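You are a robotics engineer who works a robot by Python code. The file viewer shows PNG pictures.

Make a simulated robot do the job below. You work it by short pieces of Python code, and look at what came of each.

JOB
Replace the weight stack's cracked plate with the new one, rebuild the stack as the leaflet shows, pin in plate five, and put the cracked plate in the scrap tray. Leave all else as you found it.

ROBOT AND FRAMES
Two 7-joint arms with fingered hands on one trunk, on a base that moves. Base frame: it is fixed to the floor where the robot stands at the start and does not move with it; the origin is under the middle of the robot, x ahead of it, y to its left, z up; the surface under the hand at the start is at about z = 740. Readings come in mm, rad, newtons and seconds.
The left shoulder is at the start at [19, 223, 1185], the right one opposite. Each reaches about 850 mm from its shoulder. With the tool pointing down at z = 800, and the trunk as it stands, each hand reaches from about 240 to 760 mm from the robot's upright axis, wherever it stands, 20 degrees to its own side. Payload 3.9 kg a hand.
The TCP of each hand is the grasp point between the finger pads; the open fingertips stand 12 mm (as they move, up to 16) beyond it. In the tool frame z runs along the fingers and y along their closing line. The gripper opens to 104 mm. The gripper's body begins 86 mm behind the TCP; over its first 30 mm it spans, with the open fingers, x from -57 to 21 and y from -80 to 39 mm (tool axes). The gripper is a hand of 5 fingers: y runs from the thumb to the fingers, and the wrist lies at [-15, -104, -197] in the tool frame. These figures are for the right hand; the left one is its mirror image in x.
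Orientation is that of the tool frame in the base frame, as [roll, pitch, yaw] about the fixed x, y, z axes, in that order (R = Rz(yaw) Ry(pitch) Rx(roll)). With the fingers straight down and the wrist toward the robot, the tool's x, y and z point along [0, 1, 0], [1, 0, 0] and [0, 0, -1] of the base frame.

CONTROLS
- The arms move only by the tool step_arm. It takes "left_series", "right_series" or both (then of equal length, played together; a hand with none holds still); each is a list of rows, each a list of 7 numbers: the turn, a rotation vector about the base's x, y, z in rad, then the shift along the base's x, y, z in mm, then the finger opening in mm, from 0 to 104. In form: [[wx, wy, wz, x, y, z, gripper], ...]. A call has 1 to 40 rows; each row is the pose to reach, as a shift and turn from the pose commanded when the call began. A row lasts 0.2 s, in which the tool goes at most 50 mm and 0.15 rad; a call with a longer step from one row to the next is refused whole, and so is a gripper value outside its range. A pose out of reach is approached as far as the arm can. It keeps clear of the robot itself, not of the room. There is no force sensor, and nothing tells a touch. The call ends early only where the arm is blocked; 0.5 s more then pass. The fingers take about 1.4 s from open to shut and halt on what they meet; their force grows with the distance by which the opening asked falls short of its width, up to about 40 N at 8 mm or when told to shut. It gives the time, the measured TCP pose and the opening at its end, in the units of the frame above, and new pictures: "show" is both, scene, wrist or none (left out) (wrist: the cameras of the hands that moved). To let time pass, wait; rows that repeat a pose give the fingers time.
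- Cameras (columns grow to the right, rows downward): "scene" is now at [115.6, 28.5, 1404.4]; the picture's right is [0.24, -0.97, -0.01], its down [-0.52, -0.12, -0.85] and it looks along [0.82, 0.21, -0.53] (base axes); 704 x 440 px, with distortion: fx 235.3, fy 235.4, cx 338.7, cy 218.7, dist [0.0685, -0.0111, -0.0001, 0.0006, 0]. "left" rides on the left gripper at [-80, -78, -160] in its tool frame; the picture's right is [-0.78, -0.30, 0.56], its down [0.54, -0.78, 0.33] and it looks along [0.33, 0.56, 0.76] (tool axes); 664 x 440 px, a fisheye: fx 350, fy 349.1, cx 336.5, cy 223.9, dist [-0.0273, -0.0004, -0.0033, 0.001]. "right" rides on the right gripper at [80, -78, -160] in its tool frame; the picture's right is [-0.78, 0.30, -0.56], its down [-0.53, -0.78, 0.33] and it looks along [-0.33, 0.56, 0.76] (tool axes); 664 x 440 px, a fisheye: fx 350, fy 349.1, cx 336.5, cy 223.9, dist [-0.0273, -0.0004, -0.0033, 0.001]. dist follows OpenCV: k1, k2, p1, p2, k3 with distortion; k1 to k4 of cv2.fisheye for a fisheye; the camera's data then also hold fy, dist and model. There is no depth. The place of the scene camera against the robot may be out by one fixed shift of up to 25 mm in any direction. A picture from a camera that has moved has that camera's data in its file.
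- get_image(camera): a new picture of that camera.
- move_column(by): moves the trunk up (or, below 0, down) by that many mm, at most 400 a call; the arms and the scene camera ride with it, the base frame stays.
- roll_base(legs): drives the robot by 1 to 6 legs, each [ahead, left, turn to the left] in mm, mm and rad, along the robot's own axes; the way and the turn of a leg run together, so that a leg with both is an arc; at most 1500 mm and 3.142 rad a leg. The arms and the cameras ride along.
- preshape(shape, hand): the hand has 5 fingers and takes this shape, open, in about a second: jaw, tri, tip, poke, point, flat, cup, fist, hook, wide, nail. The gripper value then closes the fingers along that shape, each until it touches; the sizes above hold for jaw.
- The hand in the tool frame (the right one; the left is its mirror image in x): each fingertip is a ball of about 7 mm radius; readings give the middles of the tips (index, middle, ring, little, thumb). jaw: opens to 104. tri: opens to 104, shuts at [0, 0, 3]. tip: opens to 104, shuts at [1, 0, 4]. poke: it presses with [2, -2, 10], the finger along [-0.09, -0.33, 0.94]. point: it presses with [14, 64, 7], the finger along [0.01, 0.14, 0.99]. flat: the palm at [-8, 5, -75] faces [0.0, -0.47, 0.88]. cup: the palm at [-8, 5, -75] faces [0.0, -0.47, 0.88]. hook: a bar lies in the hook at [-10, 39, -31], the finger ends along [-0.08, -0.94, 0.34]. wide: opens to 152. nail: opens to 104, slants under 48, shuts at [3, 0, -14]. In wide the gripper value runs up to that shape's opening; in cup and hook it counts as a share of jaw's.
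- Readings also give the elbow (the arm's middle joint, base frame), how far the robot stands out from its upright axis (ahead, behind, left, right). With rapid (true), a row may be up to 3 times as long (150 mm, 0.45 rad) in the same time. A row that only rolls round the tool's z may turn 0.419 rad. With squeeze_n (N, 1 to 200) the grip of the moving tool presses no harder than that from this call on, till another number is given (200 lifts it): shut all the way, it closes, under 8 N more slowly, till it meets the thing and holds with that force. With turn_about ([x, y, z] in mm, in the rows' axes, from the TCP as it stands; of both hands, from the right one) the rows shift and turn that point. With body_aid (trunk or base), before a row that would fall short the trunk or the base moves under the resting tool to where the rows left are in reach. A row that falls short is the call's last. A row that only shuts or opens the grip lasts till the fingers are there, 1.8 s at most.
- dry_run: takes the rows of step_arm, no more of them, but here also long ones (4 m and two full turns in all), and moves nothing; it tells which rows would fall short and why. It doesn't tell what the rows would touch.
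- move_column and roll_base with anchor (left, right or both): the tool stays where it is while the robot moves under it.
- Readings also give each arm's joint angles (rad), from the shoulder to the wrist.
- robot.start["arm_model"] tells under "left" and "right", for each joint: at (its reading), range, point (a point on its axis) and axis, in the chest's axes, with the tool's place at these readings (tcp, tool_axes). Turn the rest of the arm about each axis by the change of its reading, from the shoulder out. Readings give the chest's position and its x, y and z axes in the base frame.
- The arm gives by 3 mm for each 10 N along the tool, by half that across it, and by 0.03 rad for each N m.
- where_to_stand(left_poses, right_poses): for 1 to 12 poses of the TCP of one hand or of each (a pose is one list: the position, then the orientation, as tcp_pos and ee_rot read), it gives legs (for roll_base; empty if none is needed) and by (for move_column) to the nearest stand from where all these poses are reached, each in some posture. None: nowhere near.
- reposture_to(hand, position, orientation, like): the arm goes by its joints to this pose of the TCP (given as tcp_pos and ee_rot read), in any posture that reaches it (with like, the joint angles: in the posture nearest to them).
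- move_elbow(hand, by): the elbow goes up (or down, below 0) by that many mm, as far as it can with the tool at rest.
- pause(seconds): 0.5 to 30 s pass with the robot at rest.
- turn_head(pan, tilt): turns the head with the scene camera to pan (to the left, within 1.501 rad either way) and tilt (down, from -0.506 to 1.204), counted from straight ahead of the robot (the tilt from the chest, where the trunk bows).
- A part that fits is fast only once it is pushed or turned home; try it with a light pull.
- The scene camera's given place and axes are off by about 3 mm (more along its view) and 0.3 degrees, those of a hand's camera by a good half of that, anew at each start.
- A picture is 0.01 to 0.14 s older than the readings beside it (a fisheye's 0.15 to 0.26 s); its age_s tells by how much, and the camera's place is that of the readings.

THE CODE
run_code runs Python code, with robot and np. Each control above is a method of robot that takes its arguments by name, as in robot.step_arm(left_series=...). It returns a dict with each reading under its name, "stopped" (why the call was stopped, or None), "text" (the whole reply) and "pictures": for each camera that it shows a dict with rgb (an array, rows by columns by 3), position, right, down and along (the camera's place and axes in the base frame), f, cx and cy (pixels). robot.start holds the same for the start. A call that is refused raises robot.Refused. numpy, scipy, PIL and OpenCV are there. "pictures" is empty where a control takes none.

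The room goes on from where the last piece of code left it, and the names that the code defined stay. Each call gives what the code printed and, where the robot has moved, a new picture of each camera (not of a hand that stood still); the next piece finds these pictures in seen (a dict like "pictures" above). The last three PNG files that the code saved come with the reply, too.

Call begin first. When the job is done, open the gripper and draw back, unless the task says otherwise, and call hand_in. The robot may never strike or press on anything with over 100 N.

Request:
begin()

```text
The code runs in /workdir/runs/start0.
clock: 0.0
left_tcp_pos: [416.3, 288.6, 1250.2]
left_ee_rot: [-3.142, 0.002, 1.571]
left_grip_width: 103.7
left_shape: jaw
left_fingertips: [[-5.9, 58.1, 2.4], [11.3, 59.2, 3.9], [28.0, 60.1, -0.3], [43.1, 57.1, -18.3], [0.4, -59.2, 1.9]]
left_joint angles: [-0.15, 2.217, 0.7, 1.89, 1.916, -1.232, 0.714]
left_elbow: [72.2, 477.4, 1383.5]
right_tcp_pos: [504.0, -110.7, 1310.3]
right_ee_rot: [3.141, 0.0, 1.571]
right_grip_width: 103.7
right_shape: jaw
right_fingertips: [[5.7, 58.1, 2.8], [-10.5, 58.9, 4.4], [-28.2, 59.0, -0.5], [-42.9, 57.1, -18.7], [0.2, -59.7, 1.8]]
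right_joint angles: [2.234, 0.475, -1.45, 1.4, -1.602, 1.681, -2.218]
right_elbow: [259.7, -357.1, 1362.6]
trunk travel left (down, up): [-300.0, 91.0]
robot x, y, heading: [2.9, -1.3, -0.005]
stands out: [580.0, 367.0, 559.0, 425.0]
chest position: [-19.3, 1.3, 1185.3]
chest axes: [[0.9995, 0.0, -0.0324], [0.0, 1.0, -0.0009], [0.0324, 0.0009, 0.9995]]
head pan, tilt: [0.246, 0.531]
at 0 s; pictures: scene, right, left
```

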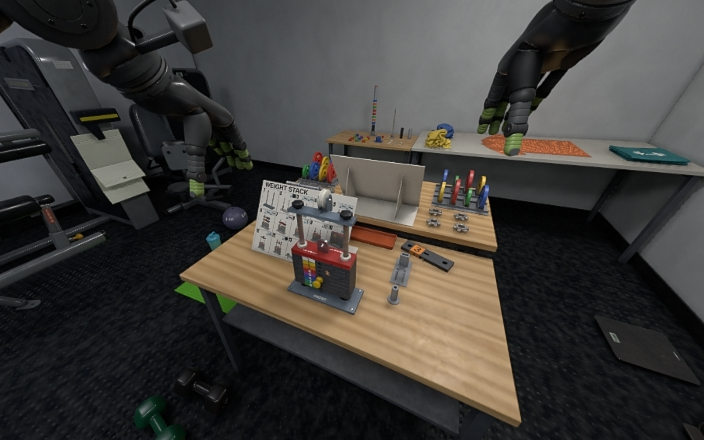

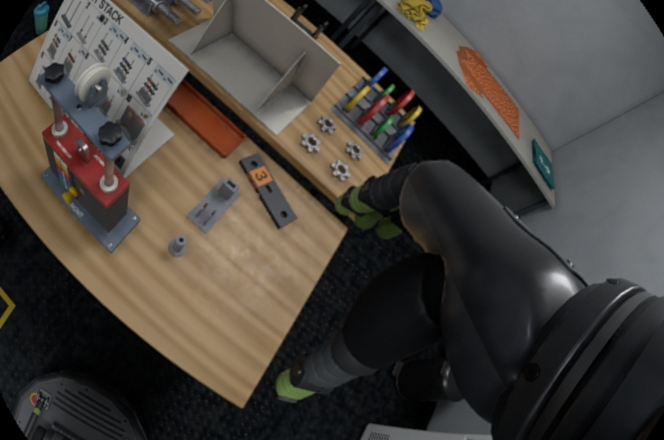

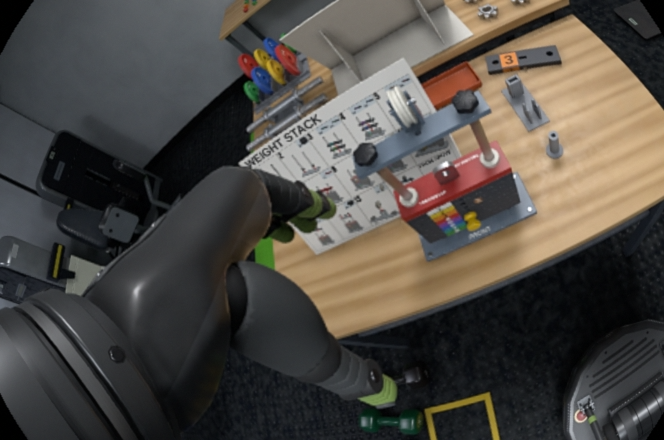

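```python
from PIL import Image
import cv2, json
print(robot.start.keys())
P=robot.start['pictures']
for k,v in P.items():
    print(k,{a:(b if a!='rgb' else b.shape) for a,b in v.items()})
print(robot.start['arm_model'])
def crop(p,box,s,name):
    im=Image.fromarray(p['rgb'] if isinstance(p,dict) else p).crop(box)
    im=im.resize((int(im.width*s),int(im.height*s)),Image.LANCZOS); im.save(name)
crop(P['scene'],(230,140,510,330),4,'a.png')
crop(P['left'],(230,30,580,280),3.5,'b.png')
crop(P['right'],(20,0,340,270),3.5,'c.png')
```

```text
dict_keys(['stopped', 'text', 'clock', 'left_tcp_pos', 'left_ee_rot', 'left_grip_width', 'left_shape', 'left_fingertips', 'left_joint angles', 'left_elbow', 'right_tcp_pos', 'right_ee_rot', 'right_grip_width', 'right_shape', 'right_fingertips', 'right_joint angles', 'right_elbow', 'trunk travel left (down, up)', 'robot x, y, heading', 'stands out', 'chest position', 'chest axes', 'head pan, tilt', 'pictures', 'arm_model'])
scene {'position': array([ 115.6,   28.5, 1404.4]), 'right': array([ 0.2435, -0.9699, -0.0071]), 'down': array([-0.5192, -0.1242, -0.8456]), 'along': array([ 0.8193,  0.2096, -0.5338]), 'f': 235.3, 'cx': 338.7, 'cy': 218.7, 'fy': 235.4, 'dist': array([ 0.0685, -0.0111, -0.0001,  0.0006,  0.    ]), 'model': 'radial', 'age_s': 0.116, 'rgb': (440, 704, 3)}
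right {'position': array([ 426.1,  -31.6, 1472.2]), 'right': array([ 0.2963, -0.7759,  0.5569]), 'down': array([-0.7768, -0.535 , -0.3321]), 'along': array([ 0.5556, -0.3343, -0.7612]), 'f': 350.0, 'cx': 336.5, 'cy': 223.9, 'fy': 349.1, 'dist': array([-0.0273, -0.0004, -0.0033,  0.001 ]), 'model': 'fisheye', 'age_s': 0.225, 'rgb': (440, 664, 3)}
left {'position': array([ 340.5,  210.9, 1409.4]), 'right': array([-0.2971, -0.7762, -0.5561]), 'down': array([-0.7761,  0.5356, -0.3329]), 'along': array([ 0.5562,  0.3328, -0.7615]), 'f': 350.0, 'cx': 336.5, 'cy': 223.9, 'fy': 349.1, 'dist': array([-0.0273, -0.0004, -0.0033,  0.001 ]), 'model': 'fisheye', 'age_s': 0.164, 'rgb': (440, 664, 3)}
{'left': {'at': [-0.15062, 2.21587, 0.69953, 1.88949, 1.91585, -1.2315, 0.71419], 'range': [[-1.15192, 2.96706], [-0.40143, 2.56563], [-2.56563, 2.56563], [0.03491, 2.51327], [-2.86234, 2.86234], [-2.00713, 2.00713], [-3.00197, 3.00197]], 'point': [[39.2, 152.5, 0.7], [39.2, 222.0, 0.8], [48.0, 300.5, 59.3], [85.3, 475.9, 203.6], [166.0, 428.8, 235.6], [323.0, 301.7, 274.2], [357.5, 301.7, 231.4]], 'axis': [[0.0, -1.0, -0.0009], [0.9888, 0.0002, -0.1494], [-0.0898, -0.7986, -0.5951], [0.5453, 0.4606, -0.7004], [-0.7633, 0.6181, -0.1877], [-0.5105, -0.7552, -0.4112], [-0.6274, 0.0001, 0.7787]], 'slides': [False, False, False, False, False, False, False], 'tcp': [433.8, 286.7, 80.4], 'tool_axes': [[0.0005, 1.0, 0.0002], [0.9995, -0.0005, 0.0325], [0.0325, 0.0002, -0.9995]]}, 'right': {'at': [2.23367, 0.47473, -1.45019, 1.39975, -1.60256, 1.68023, -2.21849], 'range': [[-1.15192, 2.96706], [-0.40143, 2.56563], [-2.56563, 2.56563], [0.03491, 2.51327], [-2.86234, 2.86234], [-2.00713, 2.00713], [-3.00197, 3.00197]], 'point': [[39.2, -154.6, 0.5], [39.2, -224.1, 0.4], [108.1, -269.0, 54.2], [274.4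, -356.3, 187.3], [325.8, -291.7, 241.5], [407.7, -128.8, 336.7], [442.2, -128.7, 293.9]], 'axis': [[0.0, -1.0, -0.0009], [0.6159, 0.0007, -0.7878], [0.7007, -0.4575, 0.5475], [-0.6548, -0.1077, 0.7481], [0.3984, 0.792, 0.4627], [-0.6212, 0.6041, -0.4991], [0.6273, 0.0016, -0.7788]], 'slides': [False, False, False, False, False, False, False], 'tcp': [518.5, -113.4, 142.9], 'tool_axes': [[-0.0002, 1.0, 0.0019], [0.9995, 0.0001, 0.0323], [0.0323, 0.0019, -0.9995]]}}
at 0 s; pictures: a.png, b.png, c.png
```

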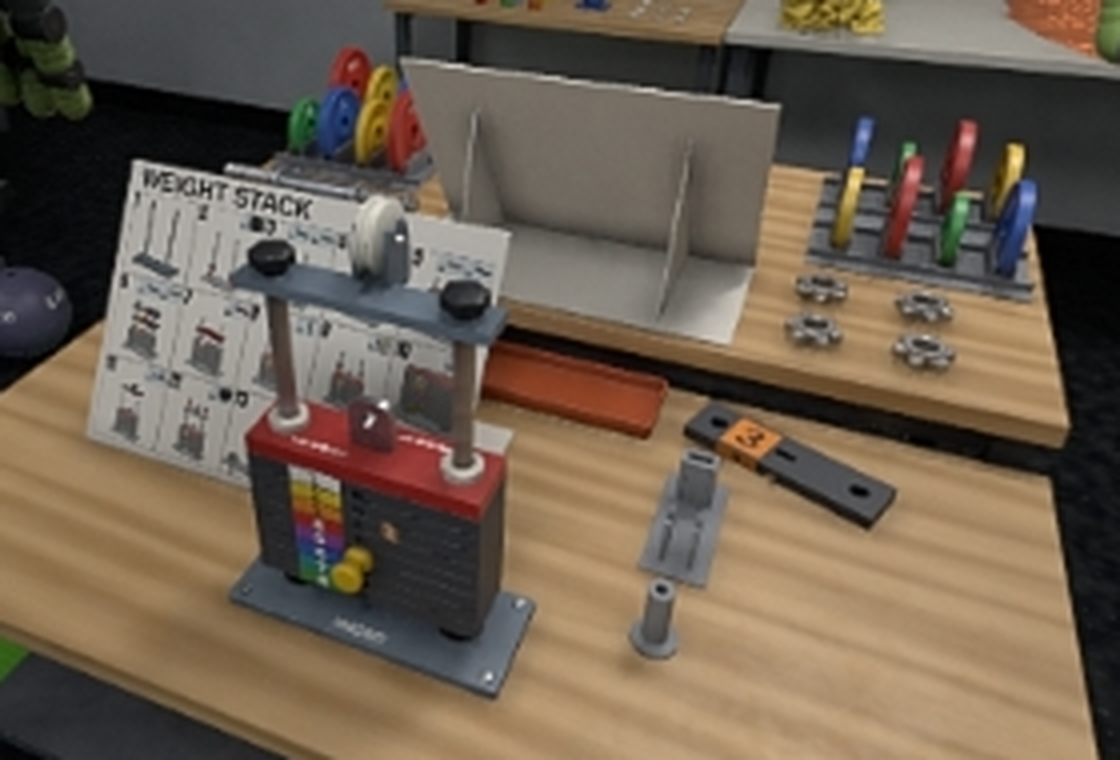

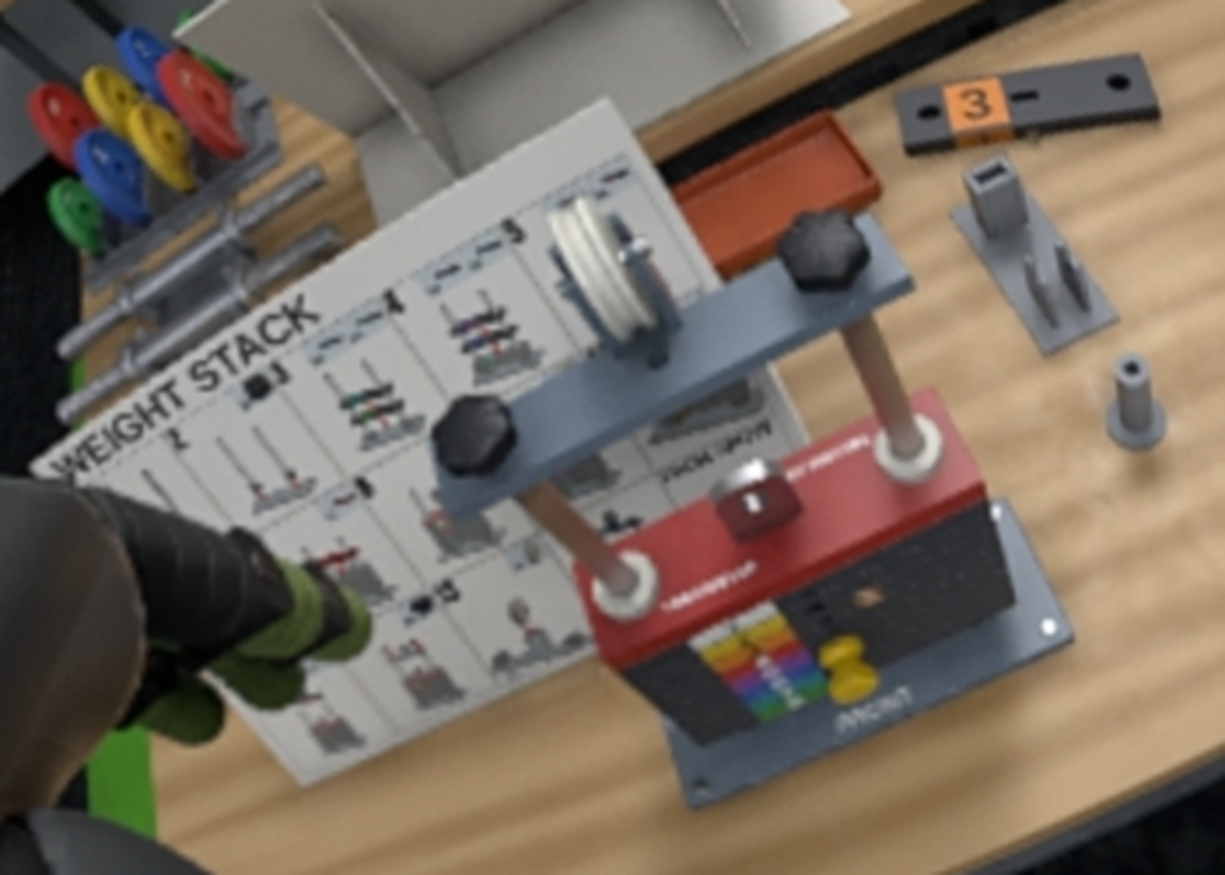

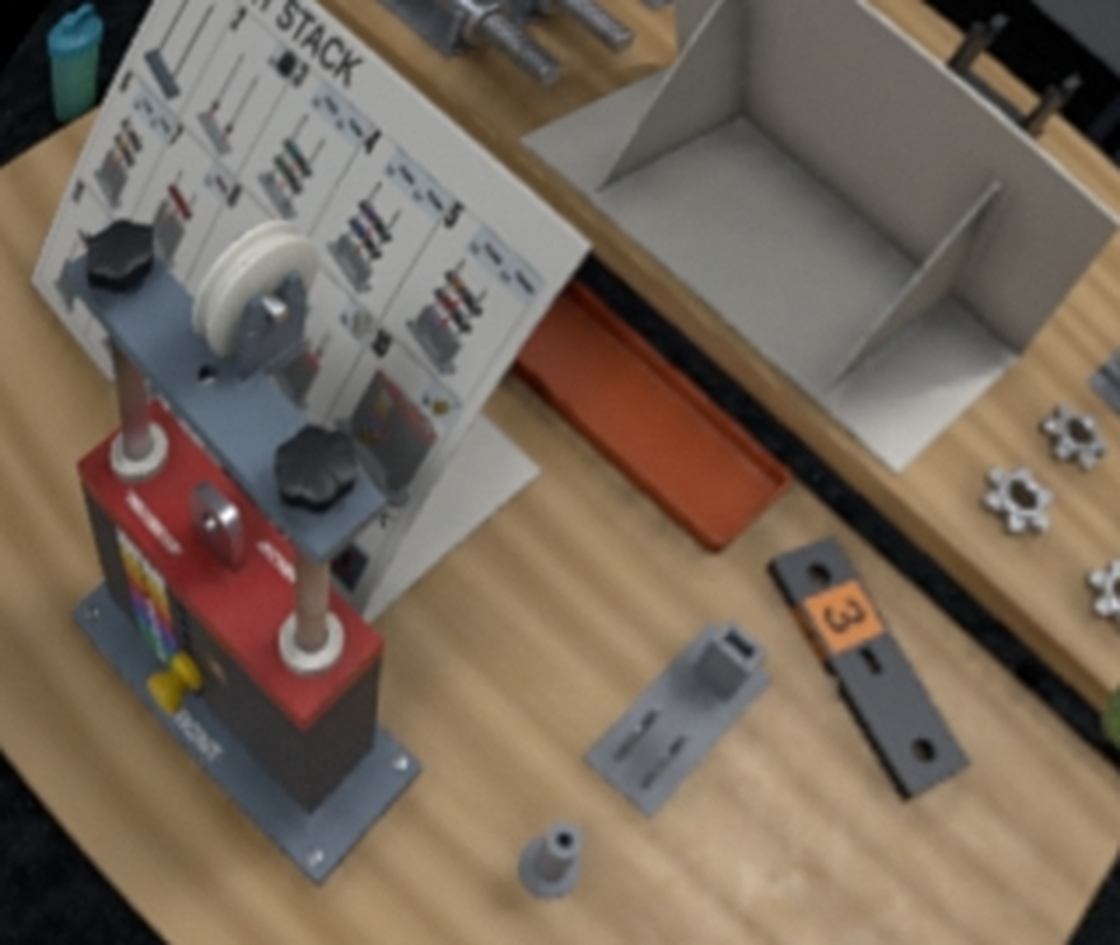

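```python
from scipy.spatial.transform import Rotation as Rot
from scipy.optimize import least_squares
from PIL import ImageDraw
np.set_printoptions(precision=2,suppress=True,linewidth=160)
def Kof(p): return np.array([[p['f'],0,p['cx']],[0,p['fy'],p['cy']],[0,0,1.]])
def Rof(p): return np.array([p['right'],p['down'],p['along']]).T
def ray(p,u,v):
    pt=np.array([[[u,v]]],float)
    if p['model']=='fisheye':
        x=(u-p['cx'])/p['f'];y=(v-p['cy'])/p['fy'];td=np.hypot(x,y);k=p['dist'];t=td
        for _ in range(20): t=td/(1+k[0]*t**2+k[1]*t**4+k[2]*t**6+k[3]*t**8)
        d=np.array([np.sin(t)*x/max(td,1e-9),np.sin(t)*y/max(td,1e-9),np.cos(t)])
    else:
        n=cv2.undistortPointsIter(pt,Kof(p),np.array(p['dist']),None,None,(3,100,1e-9))[0,0]; d=np.array([n[0],n[1],1.])
    d=Rof(p)@d; return d/np.linalg.norm(d)
def proj(p,X):
    X=np.asarray(X,float); c=(X-p['position'])@Rof(p)
    if p['model']=='fisheye':
        r=np.hypot(c[...,0],c[...,1]); t=np.arctan2(r,c[...,2]);k=p['dist']
        td=t*(1+k[0]*t**2+k[1]*t**4+k[2]*t**6+k[3]*t**8); s=td/np.maximum(r,1e-9)
        return np.stack([p['cx']+p['f']*c[...,0]*s,p['cy']+p['fy']*c[...,1]*s],-1)
    x=c[...,0]/c[...,2];y=c[...,1]/c[...,2];k=p['dist'];r2=x*x+y*y;s=1+k[0]*r2+k[1]*r2**2+k[4]*r2**3
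    xd=x*s+2*k[2]*x*y+k[3]*(r2+2*x*x);yd=y*s+k[2]*(r2+2*y*y)+2*k[3]*x*y
    return np.stack([p['cx']+p['f']*xd,p['cy']+p['fy']*yd],-1)
def onz(p,u,v,z):
    d=ray(p,u,v); return p['position']+d*(z-p['position'][2])/d[2]
def tri(*obs):
    A=np.zeros((3,3));b=np.zeros(3)
    for p,u,v in obs:
        d=ray(p,u,v);M=np.eye(3)-np.outer(d,d);A+=M;b+=M@p['position']
    X=np.linalg.solve(A,b)
    return X,[round(float(np.linalg.norm(proj(p,X)-[u,v])),1) for p,u,v in obs]
def uc(box,s,x,y): return box[0]+(x+.5)/s-.5, box[1]+(y+.5)/s-.5
S=lambda x,y:(P['scene'],*uc((230,140),4,x,y)); L=lambda x,y:(P['left'],*uc((230,30),3.5,x,y)); R_=lambda x,y:(P['right'],*uc((20,0),3.5,x,y))
for n,o in dict(knobL=(S(272,255),L(473,432),R_(120,252)),knobR=(S(465,297),L(823,247),R_(317,465)),
  baseFR=(S(488,677),L(1048,626),R_(315,857)),baseBR=(S(520,603),L(997,512),R_(402,764)),baseFL=(S(247,590),L(701,787),R_(92,612)),
  post=(S(661,589),L(1131,368),R_(565,839)),socket=(S(700,458),L(991,173),R_(738,645)),
  nh1=(S(719,423),L(928,111),R_(820,574)),nh2=(S(860,491),L(1118,81),R_(923,750)),
  leafTR=(S(510,231),L(607,98),R_(590,246)),leafBL=(S(87,436),L(305,785),R_(33,280)),
  redFR=(S(478,512),L(985,480),R_(303,718)),redFL=(S(247,438),L(610,660),R_(80,465)),pin=(S(347,578),L(853,685),R_(165,692)),
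  trayFR=(S(652,430),L(880,185),R_(717,546)),trayBR=(S(668,382),L(830,113),R_(790,480))).items():
    print(n,*tri(*o))
```

```text
knobL [ 651.59  280.72 1082.68] [2.4, 2.8, 3.4]
knobR [ 628.66  135.95 1082.15] [2.6, 3.4, 4.4]
baseFR [584.52 105.78 768.32] [1.8, 1.6, 2.9]
baseBR [660.06  92.03 770.52] [2.0, 1.8, 2.9]
baseFL [619.24 323.47 768.33] [1.8, 2.0, 2.7]
post [662.78 -17.96 814.65] [2.0, 2.1, 3.0]
socket [832.57 -45.63 813.87] [1.5, 1.8, 2.3]
nh1 [945.89 -68.53 771.88] [1.2, 1.4, 1.9]
nh2 [ 870.31 -194.56  773.52] [1.1, 1.6, 1.6]
leafTR [ 852.9   145.14 1016.39] [2.1, 2.7, 3.4]
leafBL [772.5  569.01 767.84] [1.7, 1.4, 2.1]
redFR [597.37 117.53 928.23] [2.1, 1.8, 3.0]
redFL [626.82 306.07 932.93] [2.2, 2.5, 3.0]
pin [589.72 217.87 842.03] [2.1, 2.0, 3.1]
trayFR [914.5    1.47 772.55] [1.0, 2.2, 1.3]
trayBR [993.91 -12.09 779.57] [1.2, 2.0, 1.7]
at 0 s; pictures: none, as the robot has not moved
```

```python
obs=dict(knobL=(S(272,255),L(473,432),R_(120,252)),knobR=(S(465,297),L(823,247),R_(317,465)),
  baseFR=(S(488,677),L(1048,626),R_(315,857)),baseBR=(S(520,603),L(997,512),R_(402,764)),baseFL=(S(247,590),L(701,787),R_(92,612)),
  post=(S(661,589),L(1131,368),R_(565,839)),socket=(S(700,458),L(991,173),R_(738,645)),
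  nh1=(S(719,423),L(928,111),R_(820,574)),nh2=(S(860,491),L(1118,81),R_(923,750)),
  leafTR=(S(510,231),L(607,98),R_(590,246)),leafBL=(S(87,436),L(305,785),R_(33,280)),
  redFR=(S(478,512),L(985,480),R_(303,718)),redFL=(S(247,438),L(610,660),R_(80,465)),pin=(S(347,578),L(853,685),R_(165,692)),
  trayFR=(S(652,430),L(880,185),R_(717,546)),trayBR=(S(668,382),L(830,113),R_(790,480)))
XX={}
for n,o in obs.items():
    XX[n],e=tri(*o[1:]); print(n,XX[n],e)
def res(s):
    p=dict(P['scene']);p['position']=p['position']+s
    return np.concatenate([proj(p,XX[n])-o[0][1:] for n,o in obs.items()])
r=least_squares(res,[0,0,0]);print(r.x,np.std(r.fun))
SSH=r.x
```

```text
knobL [ 658.89  283.8  1069.74] [0.1, 0.1]
knobR [ 635.49  134.69 1068.64] [0.4, 0.4]
baseFR [589.6  104.01 746.48] [0.3, 0.3]
baseBR [667.83  89.12 748.12] [0.3, 0.3]
baseFL [627.33 329.91 740.53] [0.2, 0.2]
post [670.84 -24.   792.53] [0.2, 0.2]
socket [844.78 -51.74 794.06] [0.3, 0.3]
nh1 [960.55 -74.74 751.94] [0.1, 0.1]
nh2 [ 882.64 -203.47  753.85] [0.2, 0.2]
leafTR [868.16 144.73 998.71] [0.1, 0.0]
leafBL [785.78 583.09 741.62] [0.0, 0.0]
redFR [601.76 115.3  915.54] [0.5, 0.5]
redFL [634.27 310.14 914.16] [0.6, 0.6]
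pin [595.81 219.2  820.37] [0.3, 0.3]
trayFR [927.92  -1.37 752.19] [0.6, 0.6]
trayBR [1012.12  -16.47  756.39] [0.4, 0.4]
[ -6.87  -7.94 -10.33] 0.4864382955804876
at 0 s; pictures: none, as the robot has not moved
```

```python
ST={'last':robot.start}
def E2R(e): return Rot.from_euler('xyz',e).as_matrix()
def R2E(R): return Rot.from_matrix(R).as_euler('xyz')
CMD={h:[np.array(robot.start[h+'_tcp_pos'],float),E2R(robot.start[h+'_ee_rot']),104.] for h in('left','right')}
R0=np.array([[0,1,0],[1,0,0],[0,0,-1.]])
def Rz(d): return Rot.from_euler('z',d,degrees=True).as_matrix()
def Ry(d): return Rot.from_euler('y',d,degrees=True).as_matrix()
def Rx(d): return Rot.from_euler('x',d,degrees=True).as_matrix()
def upd(r):
    ST['last']=r; return r
def meas(h):
    r=ST['last']; return np.array(r[h+'_tcp_pos'],float),E2R(r[h+'_ee_rot'])
def sync(h=None):
    for hh in ([h] if h else ['left','right']):
        p,R=meas(hh); CMD[hh][0]=p;CMD[hh][1]=R
def mkrows(h,way,v=40,w=0.12):
    # way: list of (pos,R,grip) ; None keeps
    p0,Rr0,g0=CMD[h]; p,R,g=p0,Rr0,g0; rows=[];poses=[]
    for wp in way:
        p1=p if wp[0] is None else np.array(wp[0],float); R1=R if len(wp)<2 or wp[1] is None else wp[1]; g1=g if len(wp)<3 or wp[2] is None else wp[2]
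        vv=wp[3] if len(wp)>3 else v
        rv=Rot.from_matrix(R1@R.T).as_rotvec(); n=max(1,int(np.ceil(max(np.linalg.norm(p1-p)/vv,np.linalg.norm(rv)/w)-1e-6)))
        for i in range(1,n+1):
            pi=p+(p1-p)*i/n; Ri=Rot.from_rotvec(rv*i/n).as_matrix()@R
            poses.append((pi,Ri,g1))
        p,R,g=p1,R1,g1
    return poses
def torows(h,poses):
    p0,Rr0,_=CMD[h]
    return [[*map(float,Rot.from_matrix(R@Rr0.T).as_rotvec()),*map(float,p-p0),float(g)] for p,R,g in poses]
def status(h):
    r=ST['last'];p,R=meas(h)
    e=Rot.from_matrix(R@CMD[h][1].T).as_rotvec()
    print(h,'t',r['clock'],'pos',p,'err',p-CMD[h][0],'rot err deg',np.degrees(e),'grip',r[h+'_grip_width'],'stopped',r['stopped'])
def go(h,way,v=40,w=0.12,show=None,quiet=False,**kw):
    poses=mkrows(h,way,v,w)
    while poses:
        ch,poses=poses[:40],poses[40:]
        a={h+'_series':torows(h,ch)}
        if show and not poses: a['show']=show
        r=upd(robot.step_arm(**a,**kw))
        CMD[h]=list(ch[-1])
        if r['stopped']:
            status(h); print(r['text']); sync(h); return r
    if not quiet: status(h)
    return r
def dry(h,way):
    poses=mkrows(h,way,v=1e5,w=3.0)
    r=robot.dry_run(**{h+'_series':torows(h,poses)}); print(r['text']); return r
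CAMP={'left':np.array([-80,-78,-160.]),'right':np.array([80,-78,-160.])}
def camR(h):
    p=P[h]; return E2R(robot.start[h+'_ee_rot']).T@Rof(p)
CAMR={h:camR(h) for h in('left','right')}
for h in CAMR: 
    CAMP[h]=E2R(robot.start[h+'_ee_rot']).T@(P[h]['position']-np.array(robot.start[h+'_tcp_pos'])); print(CAMP[h],CAMR[h])
def fakecam(h,pos,R):
    p=dict(P[h]); p['position']=np.array(pos)+R@CAMP[h]; M=R@CAMR[h]; p['right'],p['down'],p['along']=M.T; return p
def shot(c):
    r=robot.get_image(camera=c); p=r['pictures'][c]
    if c=='scene': p=dict(p); p['position']=p['position']+SSH
    return p
for pos,R in [([600,500,1010],Ry(-25)@R0),([620,500,1020],Rz(-15)@Ry(-25)@R0)]:
    c=fakecam('left',pos,R); print(c['position'],c['along'],proj(c,[[785,583,741],[870,583,998],[868,145,998],[785,145,741]]))
    dry('left',[(pos,R)])
```

```text
[ -78.    -75.75 -159.08] [[-0.78  0.54  0.33]
 [-0.3  -0.78  0.56]
 [ 0.56  0.33  0.76]]
[  79.12  -77.79 -161.95] [[-0.78 -0.53 -0.33]
 [ 0.3  -0.78  0.56]
 [-0.56  0.33  0.76]]
[ 464.12  422.   1122.16] [ 0.83  0.33 -0.45] [[407.78 322.34]
 [289.81 174.23]
 [555.94  -9.69]
 [644.04 161.9 ]]
every row is in reach
left fingertips at the last pose, as now bent (base frame): [[654.0, 493.0, 1033.0], [655.0, 510.0, 1033.0], [654.0, 527.0, 1037.0], [644.0, 542.0, 1053.0], [547.0, 499.0, 985.0]]
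[ 468.56  459.82 1132.16] [ 0.88  0.11 -0.45] [[393.24 361.77]
 [256.38 226.61]
 [498.62  17.31]
 [597.18 165.32]]
every row is in reach
left fingertips at the last pose, as now bent (base frame): [[670.0, 479.0, 1043.0], [676.0, 495.0, 1043.0], [680.0, 512.0, 1047.0], [673.0, 529.0, 1063.0], [569.0, 513.0, 995.0]]
at 0 s; pictures: scene
```

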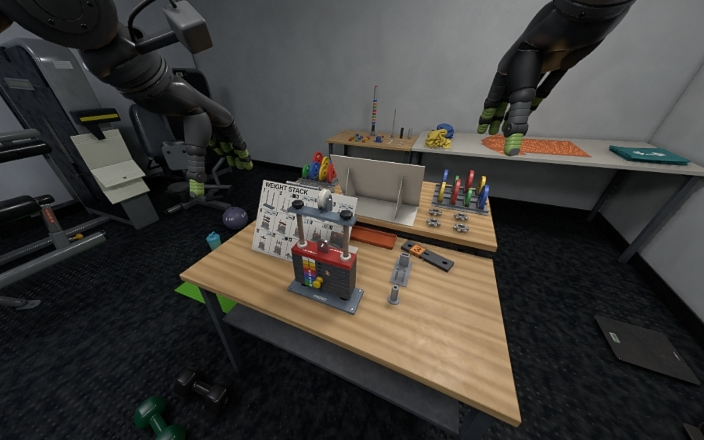

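```python
r=go('left',[([500,500,1200],Ry(-15)@R0),([640,560,1000],Rz(-10)@Ry(-25)@R0)])
V={}
V['l1']=shot('left'); crop(V['l1'],(250,0,664,440),2.5,'a.png')
```

```text
left t 4.2 pos [ 623.8  550.4 1019.6] err [-16.2  -9.6  19.6] rot err deg [0.23 1.05 1.25] grip 104.0 stopped None
at 4 s; pictures: scene, left, a.png
```

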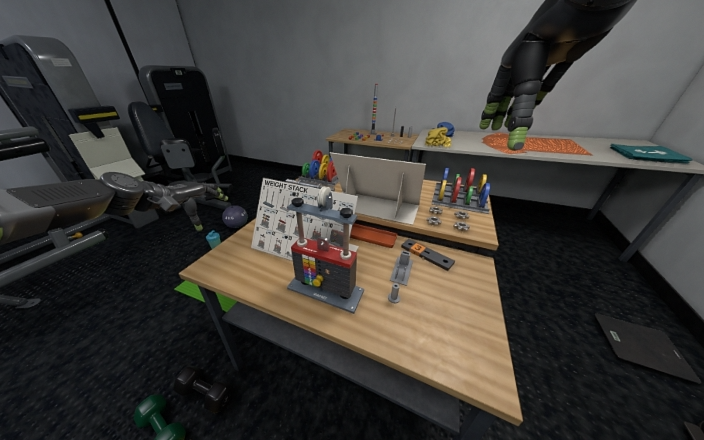

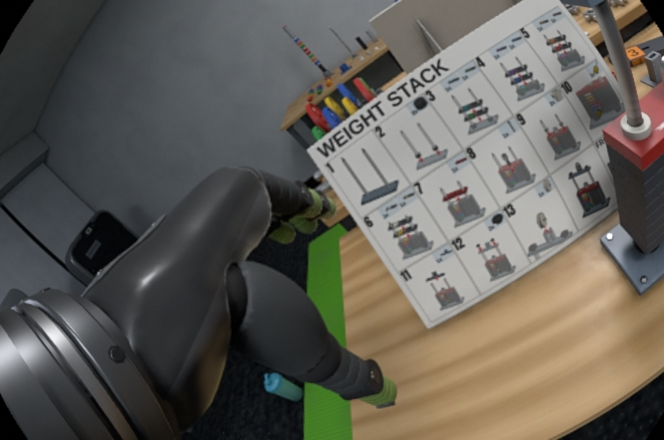

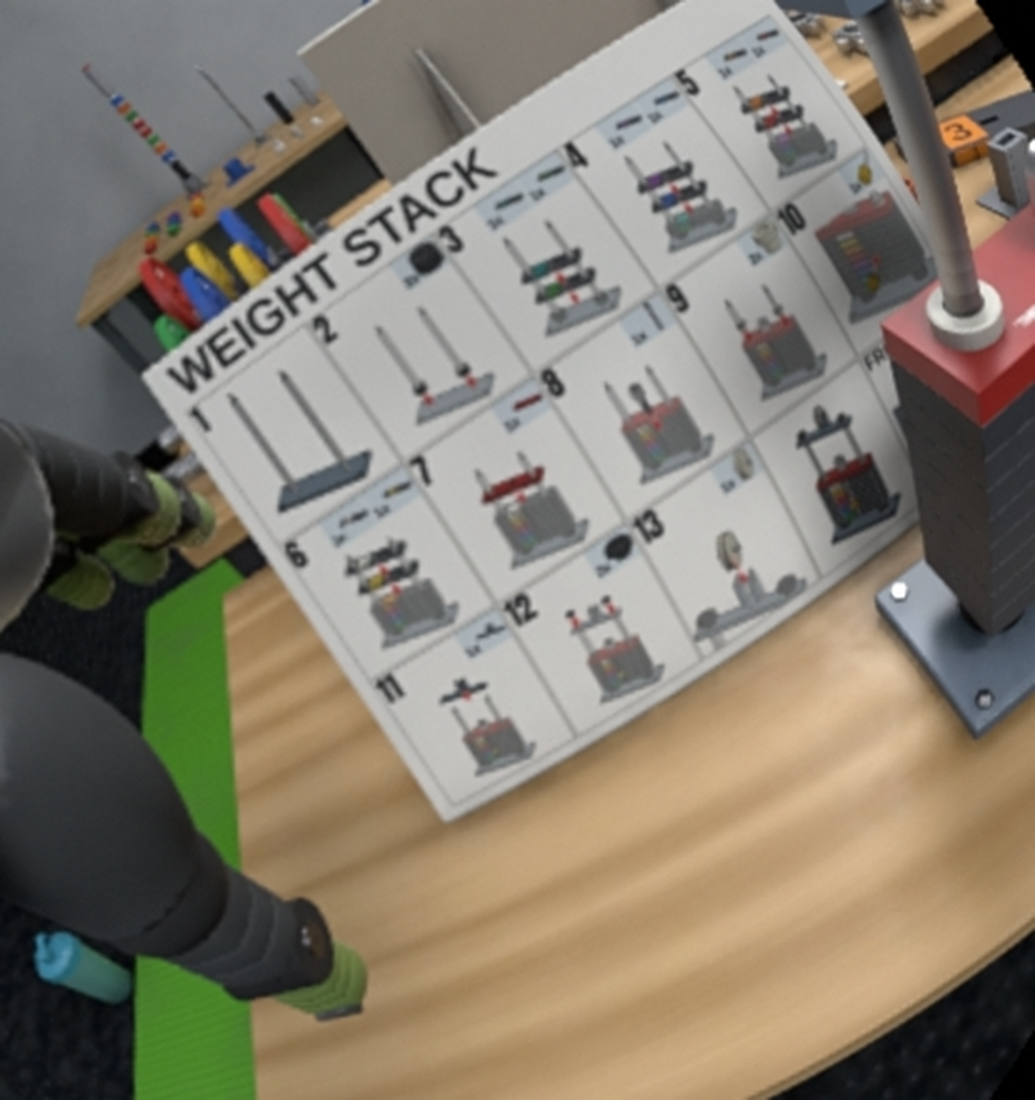

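```python
print(r['text']); print(r.keys())
r2=upd(robot.pause(seconds=0.5)); print(r2['text'])
```

```text
clock: 4.2
left_tcp_pos: [623.8, 550.4, 1019.6]
left_ee_rot: [2.724, -0.001, 1.418]
left_grip_width: 104.0
left_shape: jaw
left_fingertips: [[-5.9, 58.1, 2.4], [11.3, 59.2, 3.9], [28.0, 60.1, -0.3], [43.1, 57.1, -18.3], [0.4, -59.2, 1.9]]
left_joint angles: [-1.098, 2.025, 0.733, 1.044, 2.857, -0.407, -1.033]
left_elbow: [167.4, 512.1, 1233.2]
left hand out of reach, approached as far as the arm can: row 13 (row 13: joint 1, 5 at its end (1 is at the shoulder); short by 25.0 mm and 0.017 rad)
right_tcp_pos: [505.0, -111.7, 1311.9]
right_ee_rot: [-3.141, 0.0, 1.571]
right_grip_width: 103.7
right_shape: jaw
right_fingertips: [[5.7, 58.1, 2.8], [-10.5, 58.9, 4.4], [-28.2, 59.0, -0.5], [-42.9, 57.1, -18.7], [0.2, -59.7, 1.8]]
right_joint angles: [2.244, 0.471, -1.445, 1.386, -1.599, 1.689, -2.227]
right_elbow: [260.0, -356.7, 1364.2]
left joints allow a turn about the tool's z of: [0.0, -0.698]
trunk travel left (down, up): [-300.0, 91.0]
robot x, y, heading: [2.9, -1.3, -0.005]
stands out: [691.0, 370.0, 648.0, 423.0]
chest position: [-18.6, 2.1, 1181.0]
chest axes: [[0.9993, -0.0001, -0.0362], [0.0, 1.0, -0.0016], [0.0362, 0.0016, 0.9993]]
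head pan, tilt: [0.246, 0.531]
dict_keys(['stopped', 'text', 'clock', 'left_tcp_pos', 'left_ee_rot', 'left_grip_width', 'left_shape', 'left_fingertips', 'left_joint angles', 'left_elbow', 'left hand out of reach, approached as far as the arm can', 'right_tcp_pos', 'right_ee_rot', 'right_grip_width', 'right_shape', 'right_fingertips', 'right_joint angles', 'right_elbow', "left joints allow a turn about the tool's z of", 'trunk travel left (down, up)', 'robot x, y, heading', 'stands out', 'chest position', 'chest axes', 'head pan, tilt', 'pictures'])
clock: 4.7
left_tcp_pos: [623.8, 550.3, 1019.3]
left_ee_rot: [2.724, -0.001, 1.416]
left_grip_width: 104.0
left_shape: jaw
left_fingertips: [[-5.9, 58.1, 2.4], [11.3, 59.2, 3.9], [28.0, 60.1, -0.3], [43.1, 57.1, -18.3], [0.4, -59.2, 1.9]]
left_joint angles: [-1.1, 2.025, 0.735, 1.044, 2.857, -0.407, -1.033]
left_elbow: [167.1, 511.2, 1232.0]
right_tcp_pos: [505.1, -111.6, 1311.5]
right_ee_rot: [-3.141, 0.0, 1.571]
right_grip_width: 103.7
right_shape: jaw
right_fingertips: [[5.7, 58.1, 2.8], [-10.5, 58.9, 4.4], [-28.2, 59.0, -0.5], [-42.9, 57.1, -18.7], [0.2, -59.7, 1.8]]
right_joint angles: [2.244, 0.471, -1.447, 1.388, -1.599, 1.688, -2.227]
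right_elbow: [260.0, -356.7, 1364.2]
trunk travel left (down, up): [-295.0, 96.0]
robot x, y, heading: [2.9, -1.3, -0.005]
stands out: [691.0, 370.0, 648.0, 423.0]
chest position: [-18.6, 2.2, 1181.0]
chest axes: [[0.9993, 0.0, -0.0362], [0.0, 1.0, -0.0017], [0.0362, 0.0017, 0.9993]]
head pan, tilt: [0.246, 0.531]
at 5 s; pictures: scene
```

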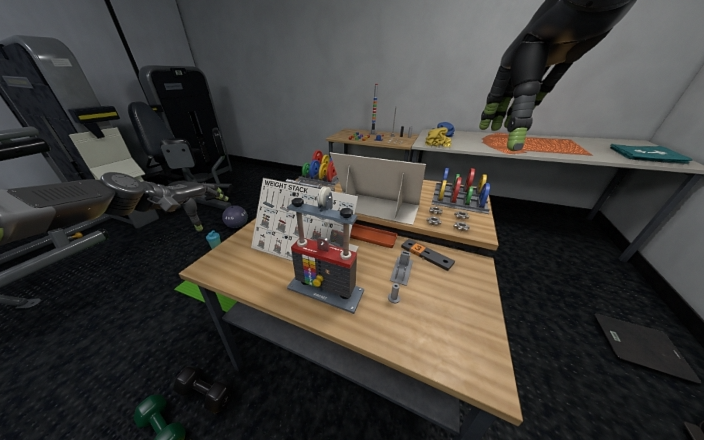

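```python
AM=robot.start['arm_model']
def chest(r=None):
    r=r or ST['last']; return np.array(r['chest position'],float),np.array(r['chest axes'],float).T
def fkc(h,q):
    m=AM[h];Rr=np.eye(3);t=np.zeros(3);pts=[];axs=[]
    for i in range(7):
        a=np.array(m['axis'][i]);a/=np.linalg.norm(a);p=np.array(m['point'][i]);pts.append(Rr@p+t);axs.append(Rr@a)
        d=q[i]-m['at'][i];K=np.array([[0,-a[2],a[1]],[a[2],0,-a[0]],[-a[1],a[0],0]]);Ri=np.eye(3)+np.sin(d)*K+(1-np.cos(d))*K@K
        t=Rr@(p-Ri@p)+t;Rr=Rr@Ri
    return Rr@np.array(m['tcp'])+t,Rr@np.array(m['tool_axes']).T,np.array(pts),np.array(axs)
def fk(h,q,ch=None):
    c,C=ch or chest();p,R,pts,axs=fkc(h,q);return c+C@p,C@R,c+pts@C.T,axs@C.T
for h in('left','right'):
    p,R,pts,_=fk(h,ST['last'][h+'_joint angles']);print(p,meas(h)[0],R2E(R));print(pts)
def ik(h,pos,R,q0,ch=None,it=60):
    rg=np.array(AM[h]['range']);q=np.array(q0,float);mid=rg.mean(1);hw=(rg[:,1]-rg[:,0])/2
    for k in range(it):
        p,Rr,pts,axs=fk(h,q,ch);e=np.r_[(pos-p)/300,Rot.from_matrix(R@Rr.T).as_rotvec()]
        J=np.vstack([np.cross(axs,p-pts).T/300,axs.T]);Jp=J.T@np.linalg.inv(J@J.T+1e-3*np.eye(6))
        x=(q-mid)/hw
        dq=Jp@e+((np.eye(7)-np.linalg.pinv(J)@J)@(-0.3*x**5) if k<it-10 else 0)
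        dq*=min(1,0.4/max(1e-9,np.abs(dq).max()));q=np.clip(q+dq,rg[:,0],rg[:,1])
    p,Rr,pts,_=fk(h,q,ch);err=np.linalg.norm(np.r_[(pos-p),300*Rot.from_matrix(R@Rr.T).as_rotvec()])
    return q,err,np.minimum(q-rg[:,0],rg[:,1]-q).min(),pts
def iks(h,pos,R,ch=None,n=16):
    rg=np.array(AM[h]['range']);rng=np.random.default_rng(0);out=[]
    for i in range(n):
        q,e,m,pts=ik(h,np.array(pos,float),R,rng.uniform(rg[:,0]*.8,rg[:,1]*.8),ch)
        if e<2 and not any(np.abs(q-o[0]).max()<0.5 for o in out): out.append((q,m,pts[3]))
    return sorted(out,key=lambda o:-o[1])
sync('left')
U=lambda x,y:(V['l1'],*uc((250,0),2.5,x,y))
print('BL',tri(U(447,822),L(305,785)),'TL',tri(U(142,372),L(25,462),S(135,160)))
for o in iks('left',[640,560,1000],Rz(-10)@Ry(-25)@R0):print(o)
print()
for o in iks('left',[645,280,1060],Rz(-9)@R0):print(o)
print()
for o in iks('right',[635,135,1060],Rz(-9)@R0):print(o)
```

```text
[ 622.41  549.22 1019.96] [ 623.8  550.3 1019.3] [ 2.72 -0.    1.42]
[[  20.6   154.7  1180.02]
 [  20.63  224.2  1179.99]
 [  59.71  312.55 1198.12]
 [ 168.08  512.79 1231.94]
 [ 257.53  550.34 1213.4 ]
 [ 451.38  590.92 1158.04]
 [ 498.84  583.56 1131.3 ]]
[ 503.24 -111.7  1311.5 ] [ 505.1 -111.6 1311.5] [-3.14  0.    1.57]
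[[  20.59 -152.4  1180.34]
 [  20.59 -221.9  1180.36]
 [  90.99 -266.38 1232.53]
 [ 260.89 -352.66 1361.67]
 [ 313.94 -288.6  1414.9 ]
 [ 398.95 -126.6  1508.91]
 [ 432.01 -126.61 1464.99]]
BL (array([783.93, 582.24, 741.13]), [1.3, 0.7]) TL (array([ 932.22,  558.54, 1009.21]), [5.3, 0.2, 1.9])
(array([ 0.95,  0.79, -0.01,  0.86,  1.17, -1.05, -0.76]), np.float64(0.8270655076173495), array([ 216.1 ,  456.16, 1054.75]))
(array([ 1.03,  0.98, -0.52,  0.86,  1.59, -0.84, -0.71]), np.float64(0.8270597875778394), array([ 190.82,  489.94, 1089.88]))
(array([ 1.54,  1.12, -1.64,  0.86, -0.74,  0.56,  2.23]), np.float64(0.7699273686244608), array([ 181.69,  509.87, 1167.6 ]))
(array([ 1.44,  0.3 ,  1.44,  0.86, -0.27, -1.36, -1.43]), np.float64(0.6459115552762893), array([ 324.39,  338.45, 1131.45]))
(array([ 0.96,  0.85, -0.17,  0.86, -1.83,  0.98,  2.41]), np.float64(0.5916801614793941), array([ 206.11,  469.02, 1064.4 ]))
(array([1.76, 0.35, 2.06, 0.86, 2.25, 1.18, 1.43]), np.float64(0.5017616765400041), array([ 319.98,  353.67, 1216.09]))
(array([-1.1 ,  2.27,  0.22,  0.86,  0.75,  0.56,  1.48]), np.float64(0.05623426441432189), array([ 221.58,  473.3 , 1252.72]))

(array([ 1.77,  0.75, -1.61,  1.24,  1.44, -1.08,  0.37]), np.float64(0.9305724398715907), array([ 269.6 ,  434.02, 1220.91]))
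(array([ 1.26,  0.54, -0.59,  1.24,  0.82, -1.52,  0.16]), np.float64(0.483438627515395), array([ 296.04,  383.18, 1099.01]))
(array([ 1.77,  0.75, -1.6 ,  1.24, -1.71,  1.08, -2.77]), np.float64(0.23417507058837383), array([ 269.65,  434.01, 1220.67]))
(array([-1.02,  2.49,  0.87,  1.24,  1.87, -0.77,  0.34]), np.float64(0.07467425295262053), array([ 261.51,  410.59, 1302.28]))
at 5 s; pictures: none, as the robot has not moved
```

```python
def rect(p,O,ex,ey,w,h,s):
    xs,ys=np.meshgrid((np.arange(int(w*s))+.5)/s,(np.arange(int(h*s))+.5)/s)
    X=np.array(O)+xs[...,None]*np.array(ex)+ys[...,None]*np.array(ey)
    uv=proj(p,X).astype(np.float32)
    return cv2.remap(p['rgb'],uv[...,0],uv[...,1],cv2.INTER_CUBIC)
TL=tri(U(142,372),L(25,462))[0];print(TL)
TL=np.array([938,560,998.7]);BL=np.array([784,582.2,741]);TR=np.array([868.2,144.7,998.7])
print(proj(V['l1'],TL),U(142,372)[1:], onz(*U(142,372),998.7))
TL=onz(*U(142,372),998.7)
lex=(TR-TL)/np.linalg.norm(TR-TL);ley=(BL-TL)/np.linalg.norm(BL-TL);print(np.linalg.norm(TR-TL),np.linalg.norm(BL-TL),lex@ley)
Image.fromarray(rect(V['l1'],TL,lex,ley,420,300,3.3)).save('a.png')
r=go('left',[([420,480,1200],Ry(-10)@R0)])
for o in iks('left',[420,480,1200],Ry(-10)@R0):print(o)
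```

```text
[ 935.63  558.96 1003.61]
[305.85 150.68] (306.5, 148.5) [944.09 558.11 998.7 ]
420.3165111919242 304.33150265363764 0.017114623287491908
left t 7.5 pos [ 425.9  480.5 1201.4] err [5.9 0.5 1.4] rot err deg [ 0.11  0.11 -0.16] grip 104.0 stopped None
(array([ 0.42,  1.79,  0.06,  1.78,  1.7 , -1.16,  0.24]), np.float64(0.7283497769430023), array([   9.14,  542.54, 1255.18]))
(array([-0.07,  1.62,  0.71,  1.79,  1.56, -1.35,  0.25]), np.float64(0.6523802066032705), array([  36.94,  549.78, 1207.81]))
(array([ 2.37, -0.15,  1.7 ,  1.78,  1.65,  1.45,  1.5 ]), np.float64(0.2530375948261581), array([ 255.57,  194.56, 1404.89]))
(array([ 2.31, -0.15,  1.63,  1.78, -1.44, -1.52, -1.64]), np.float64(0.2466164575464547), array([ 268.85,  192.58, 1389.76]))
(array([ 1.33,  1.51, -0.61,  1.78, -1.65,  1.45, -2.89]), np.float64(0.10935315217613661), array([  52.91,  549.64, 1186.57]))
at 7 s; pictures: scene, left, a.png
```

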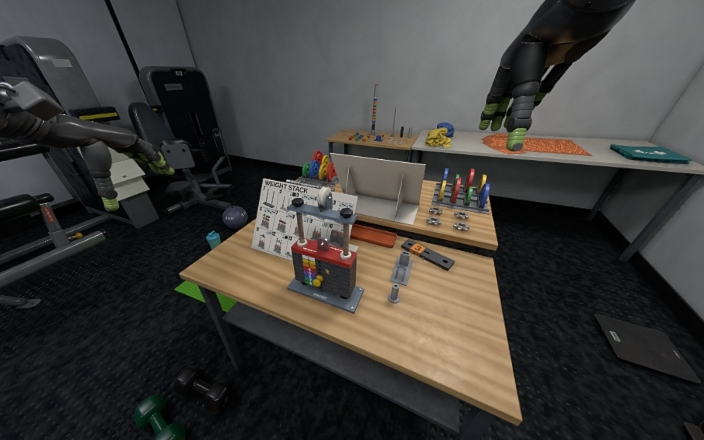

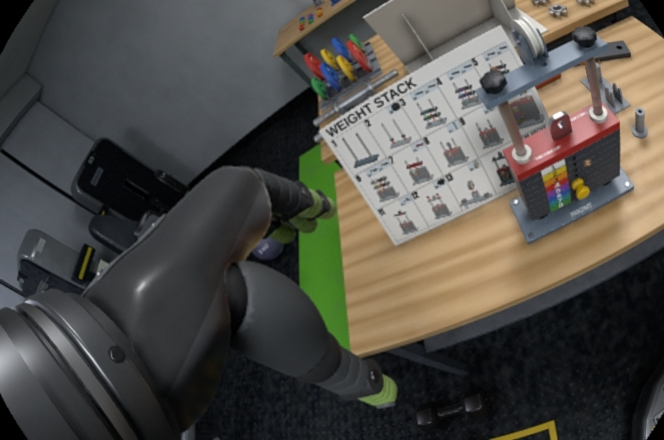

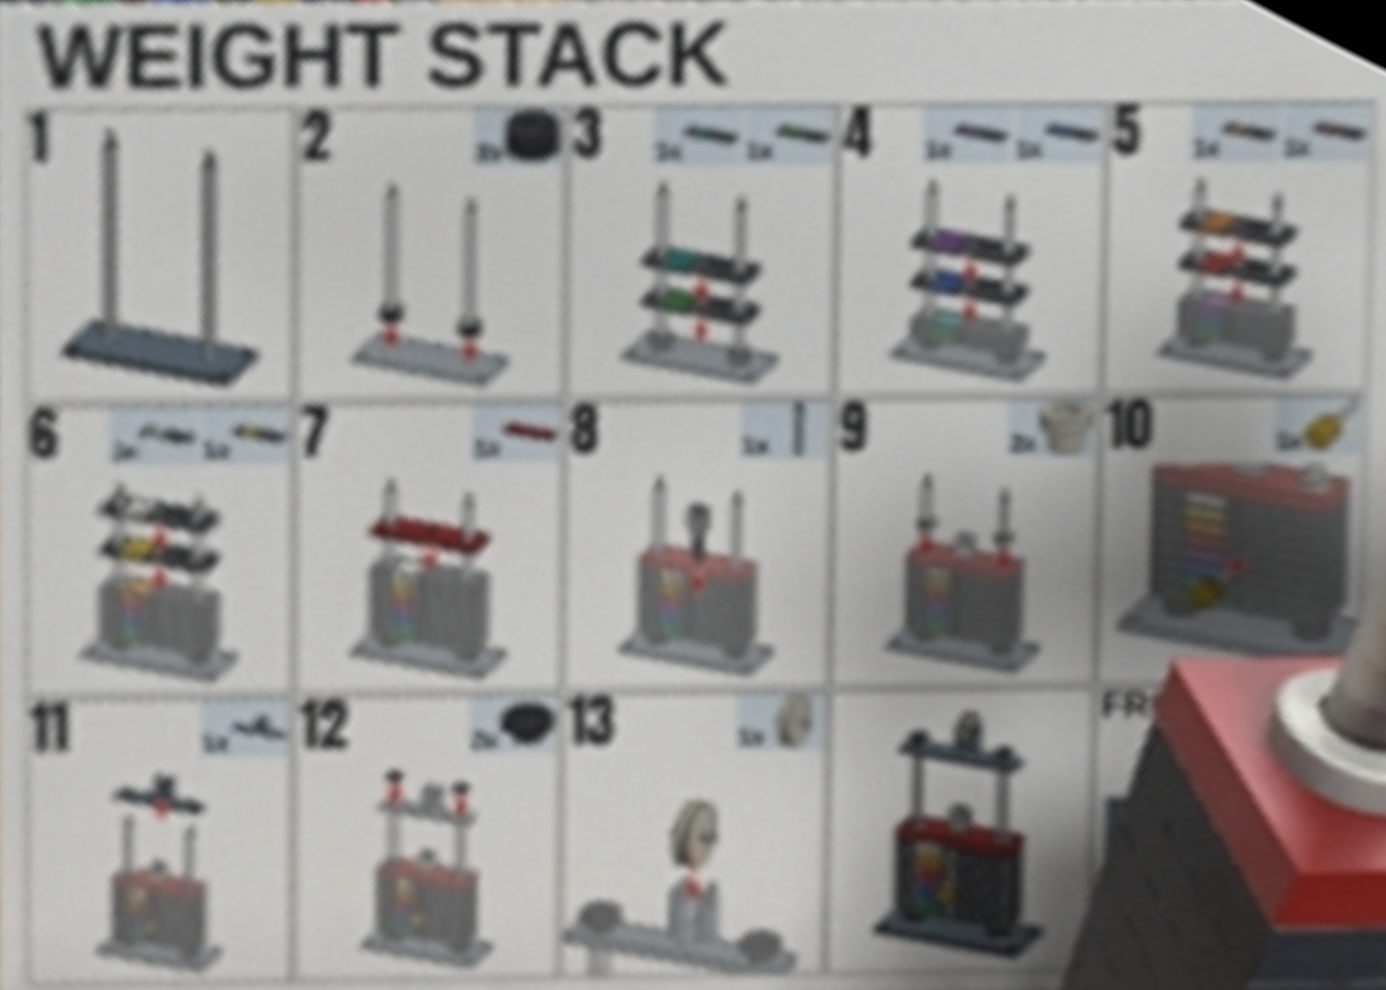

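```python
sc=shot('scene')
for n,(u,v) in dict(FL=(181,274),FR=(521,418),BR=(494,257),BL=(262,213)).items(): print(n,onz(sc,u,v,740))
for n,(u,v) in dict(db1=(225,400),db1b=(180,385),db2=(150,415),leg=(240,372)).items(): print(n,onz(sc,u,v,20))
r=upd(robot.turn_head(pan=0.0,tilt=1.1)); sc2=shot('scene'); crop(sc2,(0,0,704,440),2,'a.png')
print(r['text'])
```

```text
FL [594.16 749.94 740.  ]
FR [ 420.6  -297.15  740.  ]
BR [ 968.25 -395.25  740.  ]
BL [1060.04  686.87  740.  ]
db1 [490.01 692.74  20.  ]
db1b [496.49 953.97  20.  ]
db2 [369.01 989.65  20.  ]
leg [612.25 695.8   20.  ]
clock: 8.8
left_tcp_pos: [425.8, 480.5, 1201.6]
left_ee_rot: [2.967, -0.002, 1.568]
left_grip_width: 104.0
left_shape: jaw
left_fingertips: [[-5.9, 58.1, 2.4], [11.3, 59.2, 3.9], [28.0, 60.1, -0.3], [43.1, 57.1, -18.3], [0.4, -59.2, 1.9]]
left_joint angles: [0.283, 2.295, -0.265, 1.773, 2.288, -0.668, -0.035]
left_elbow: [-13.8, 471.8, 1391.8]
right_tcp_pos: [503.9, -110.4, 1310.8]
right_ee_rot: [-3.141, 0.0, 1.571]
right_grip_width: 103.7
right_shape: jaw
right_fingertips: [[5.7, 58.1, 2.8], [-10.5, 58.9, 4.4], [-28.2, 59.0, -0.5], [-42.9, 57.1, -18.7], [0.2, -59.7, 1.8]]
right_joint angles: [2.243, 0.469, -1.447, 1.386, -1.599, 1.688, -2.227]
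right_elbow: [260.0, -356.7, 1364.2]
trunk travel left (down, up): [-295.0, 96.0]
robot x, y, heading: [2.9, -1.3, -0.005]
stands out: [580.0, 370.0, 553.0, 423.0]
chest position: [-20.6, 1.3, 1180.5]
chest axes: [[0.9994, 0.0, -0.035], [0.0, 1.0, -0.0013], [0.035, 0.0013, 0.9994]]
head pan, tilt: [0.002, 1.101]
at 9 s; pictures: scene, a.png
```

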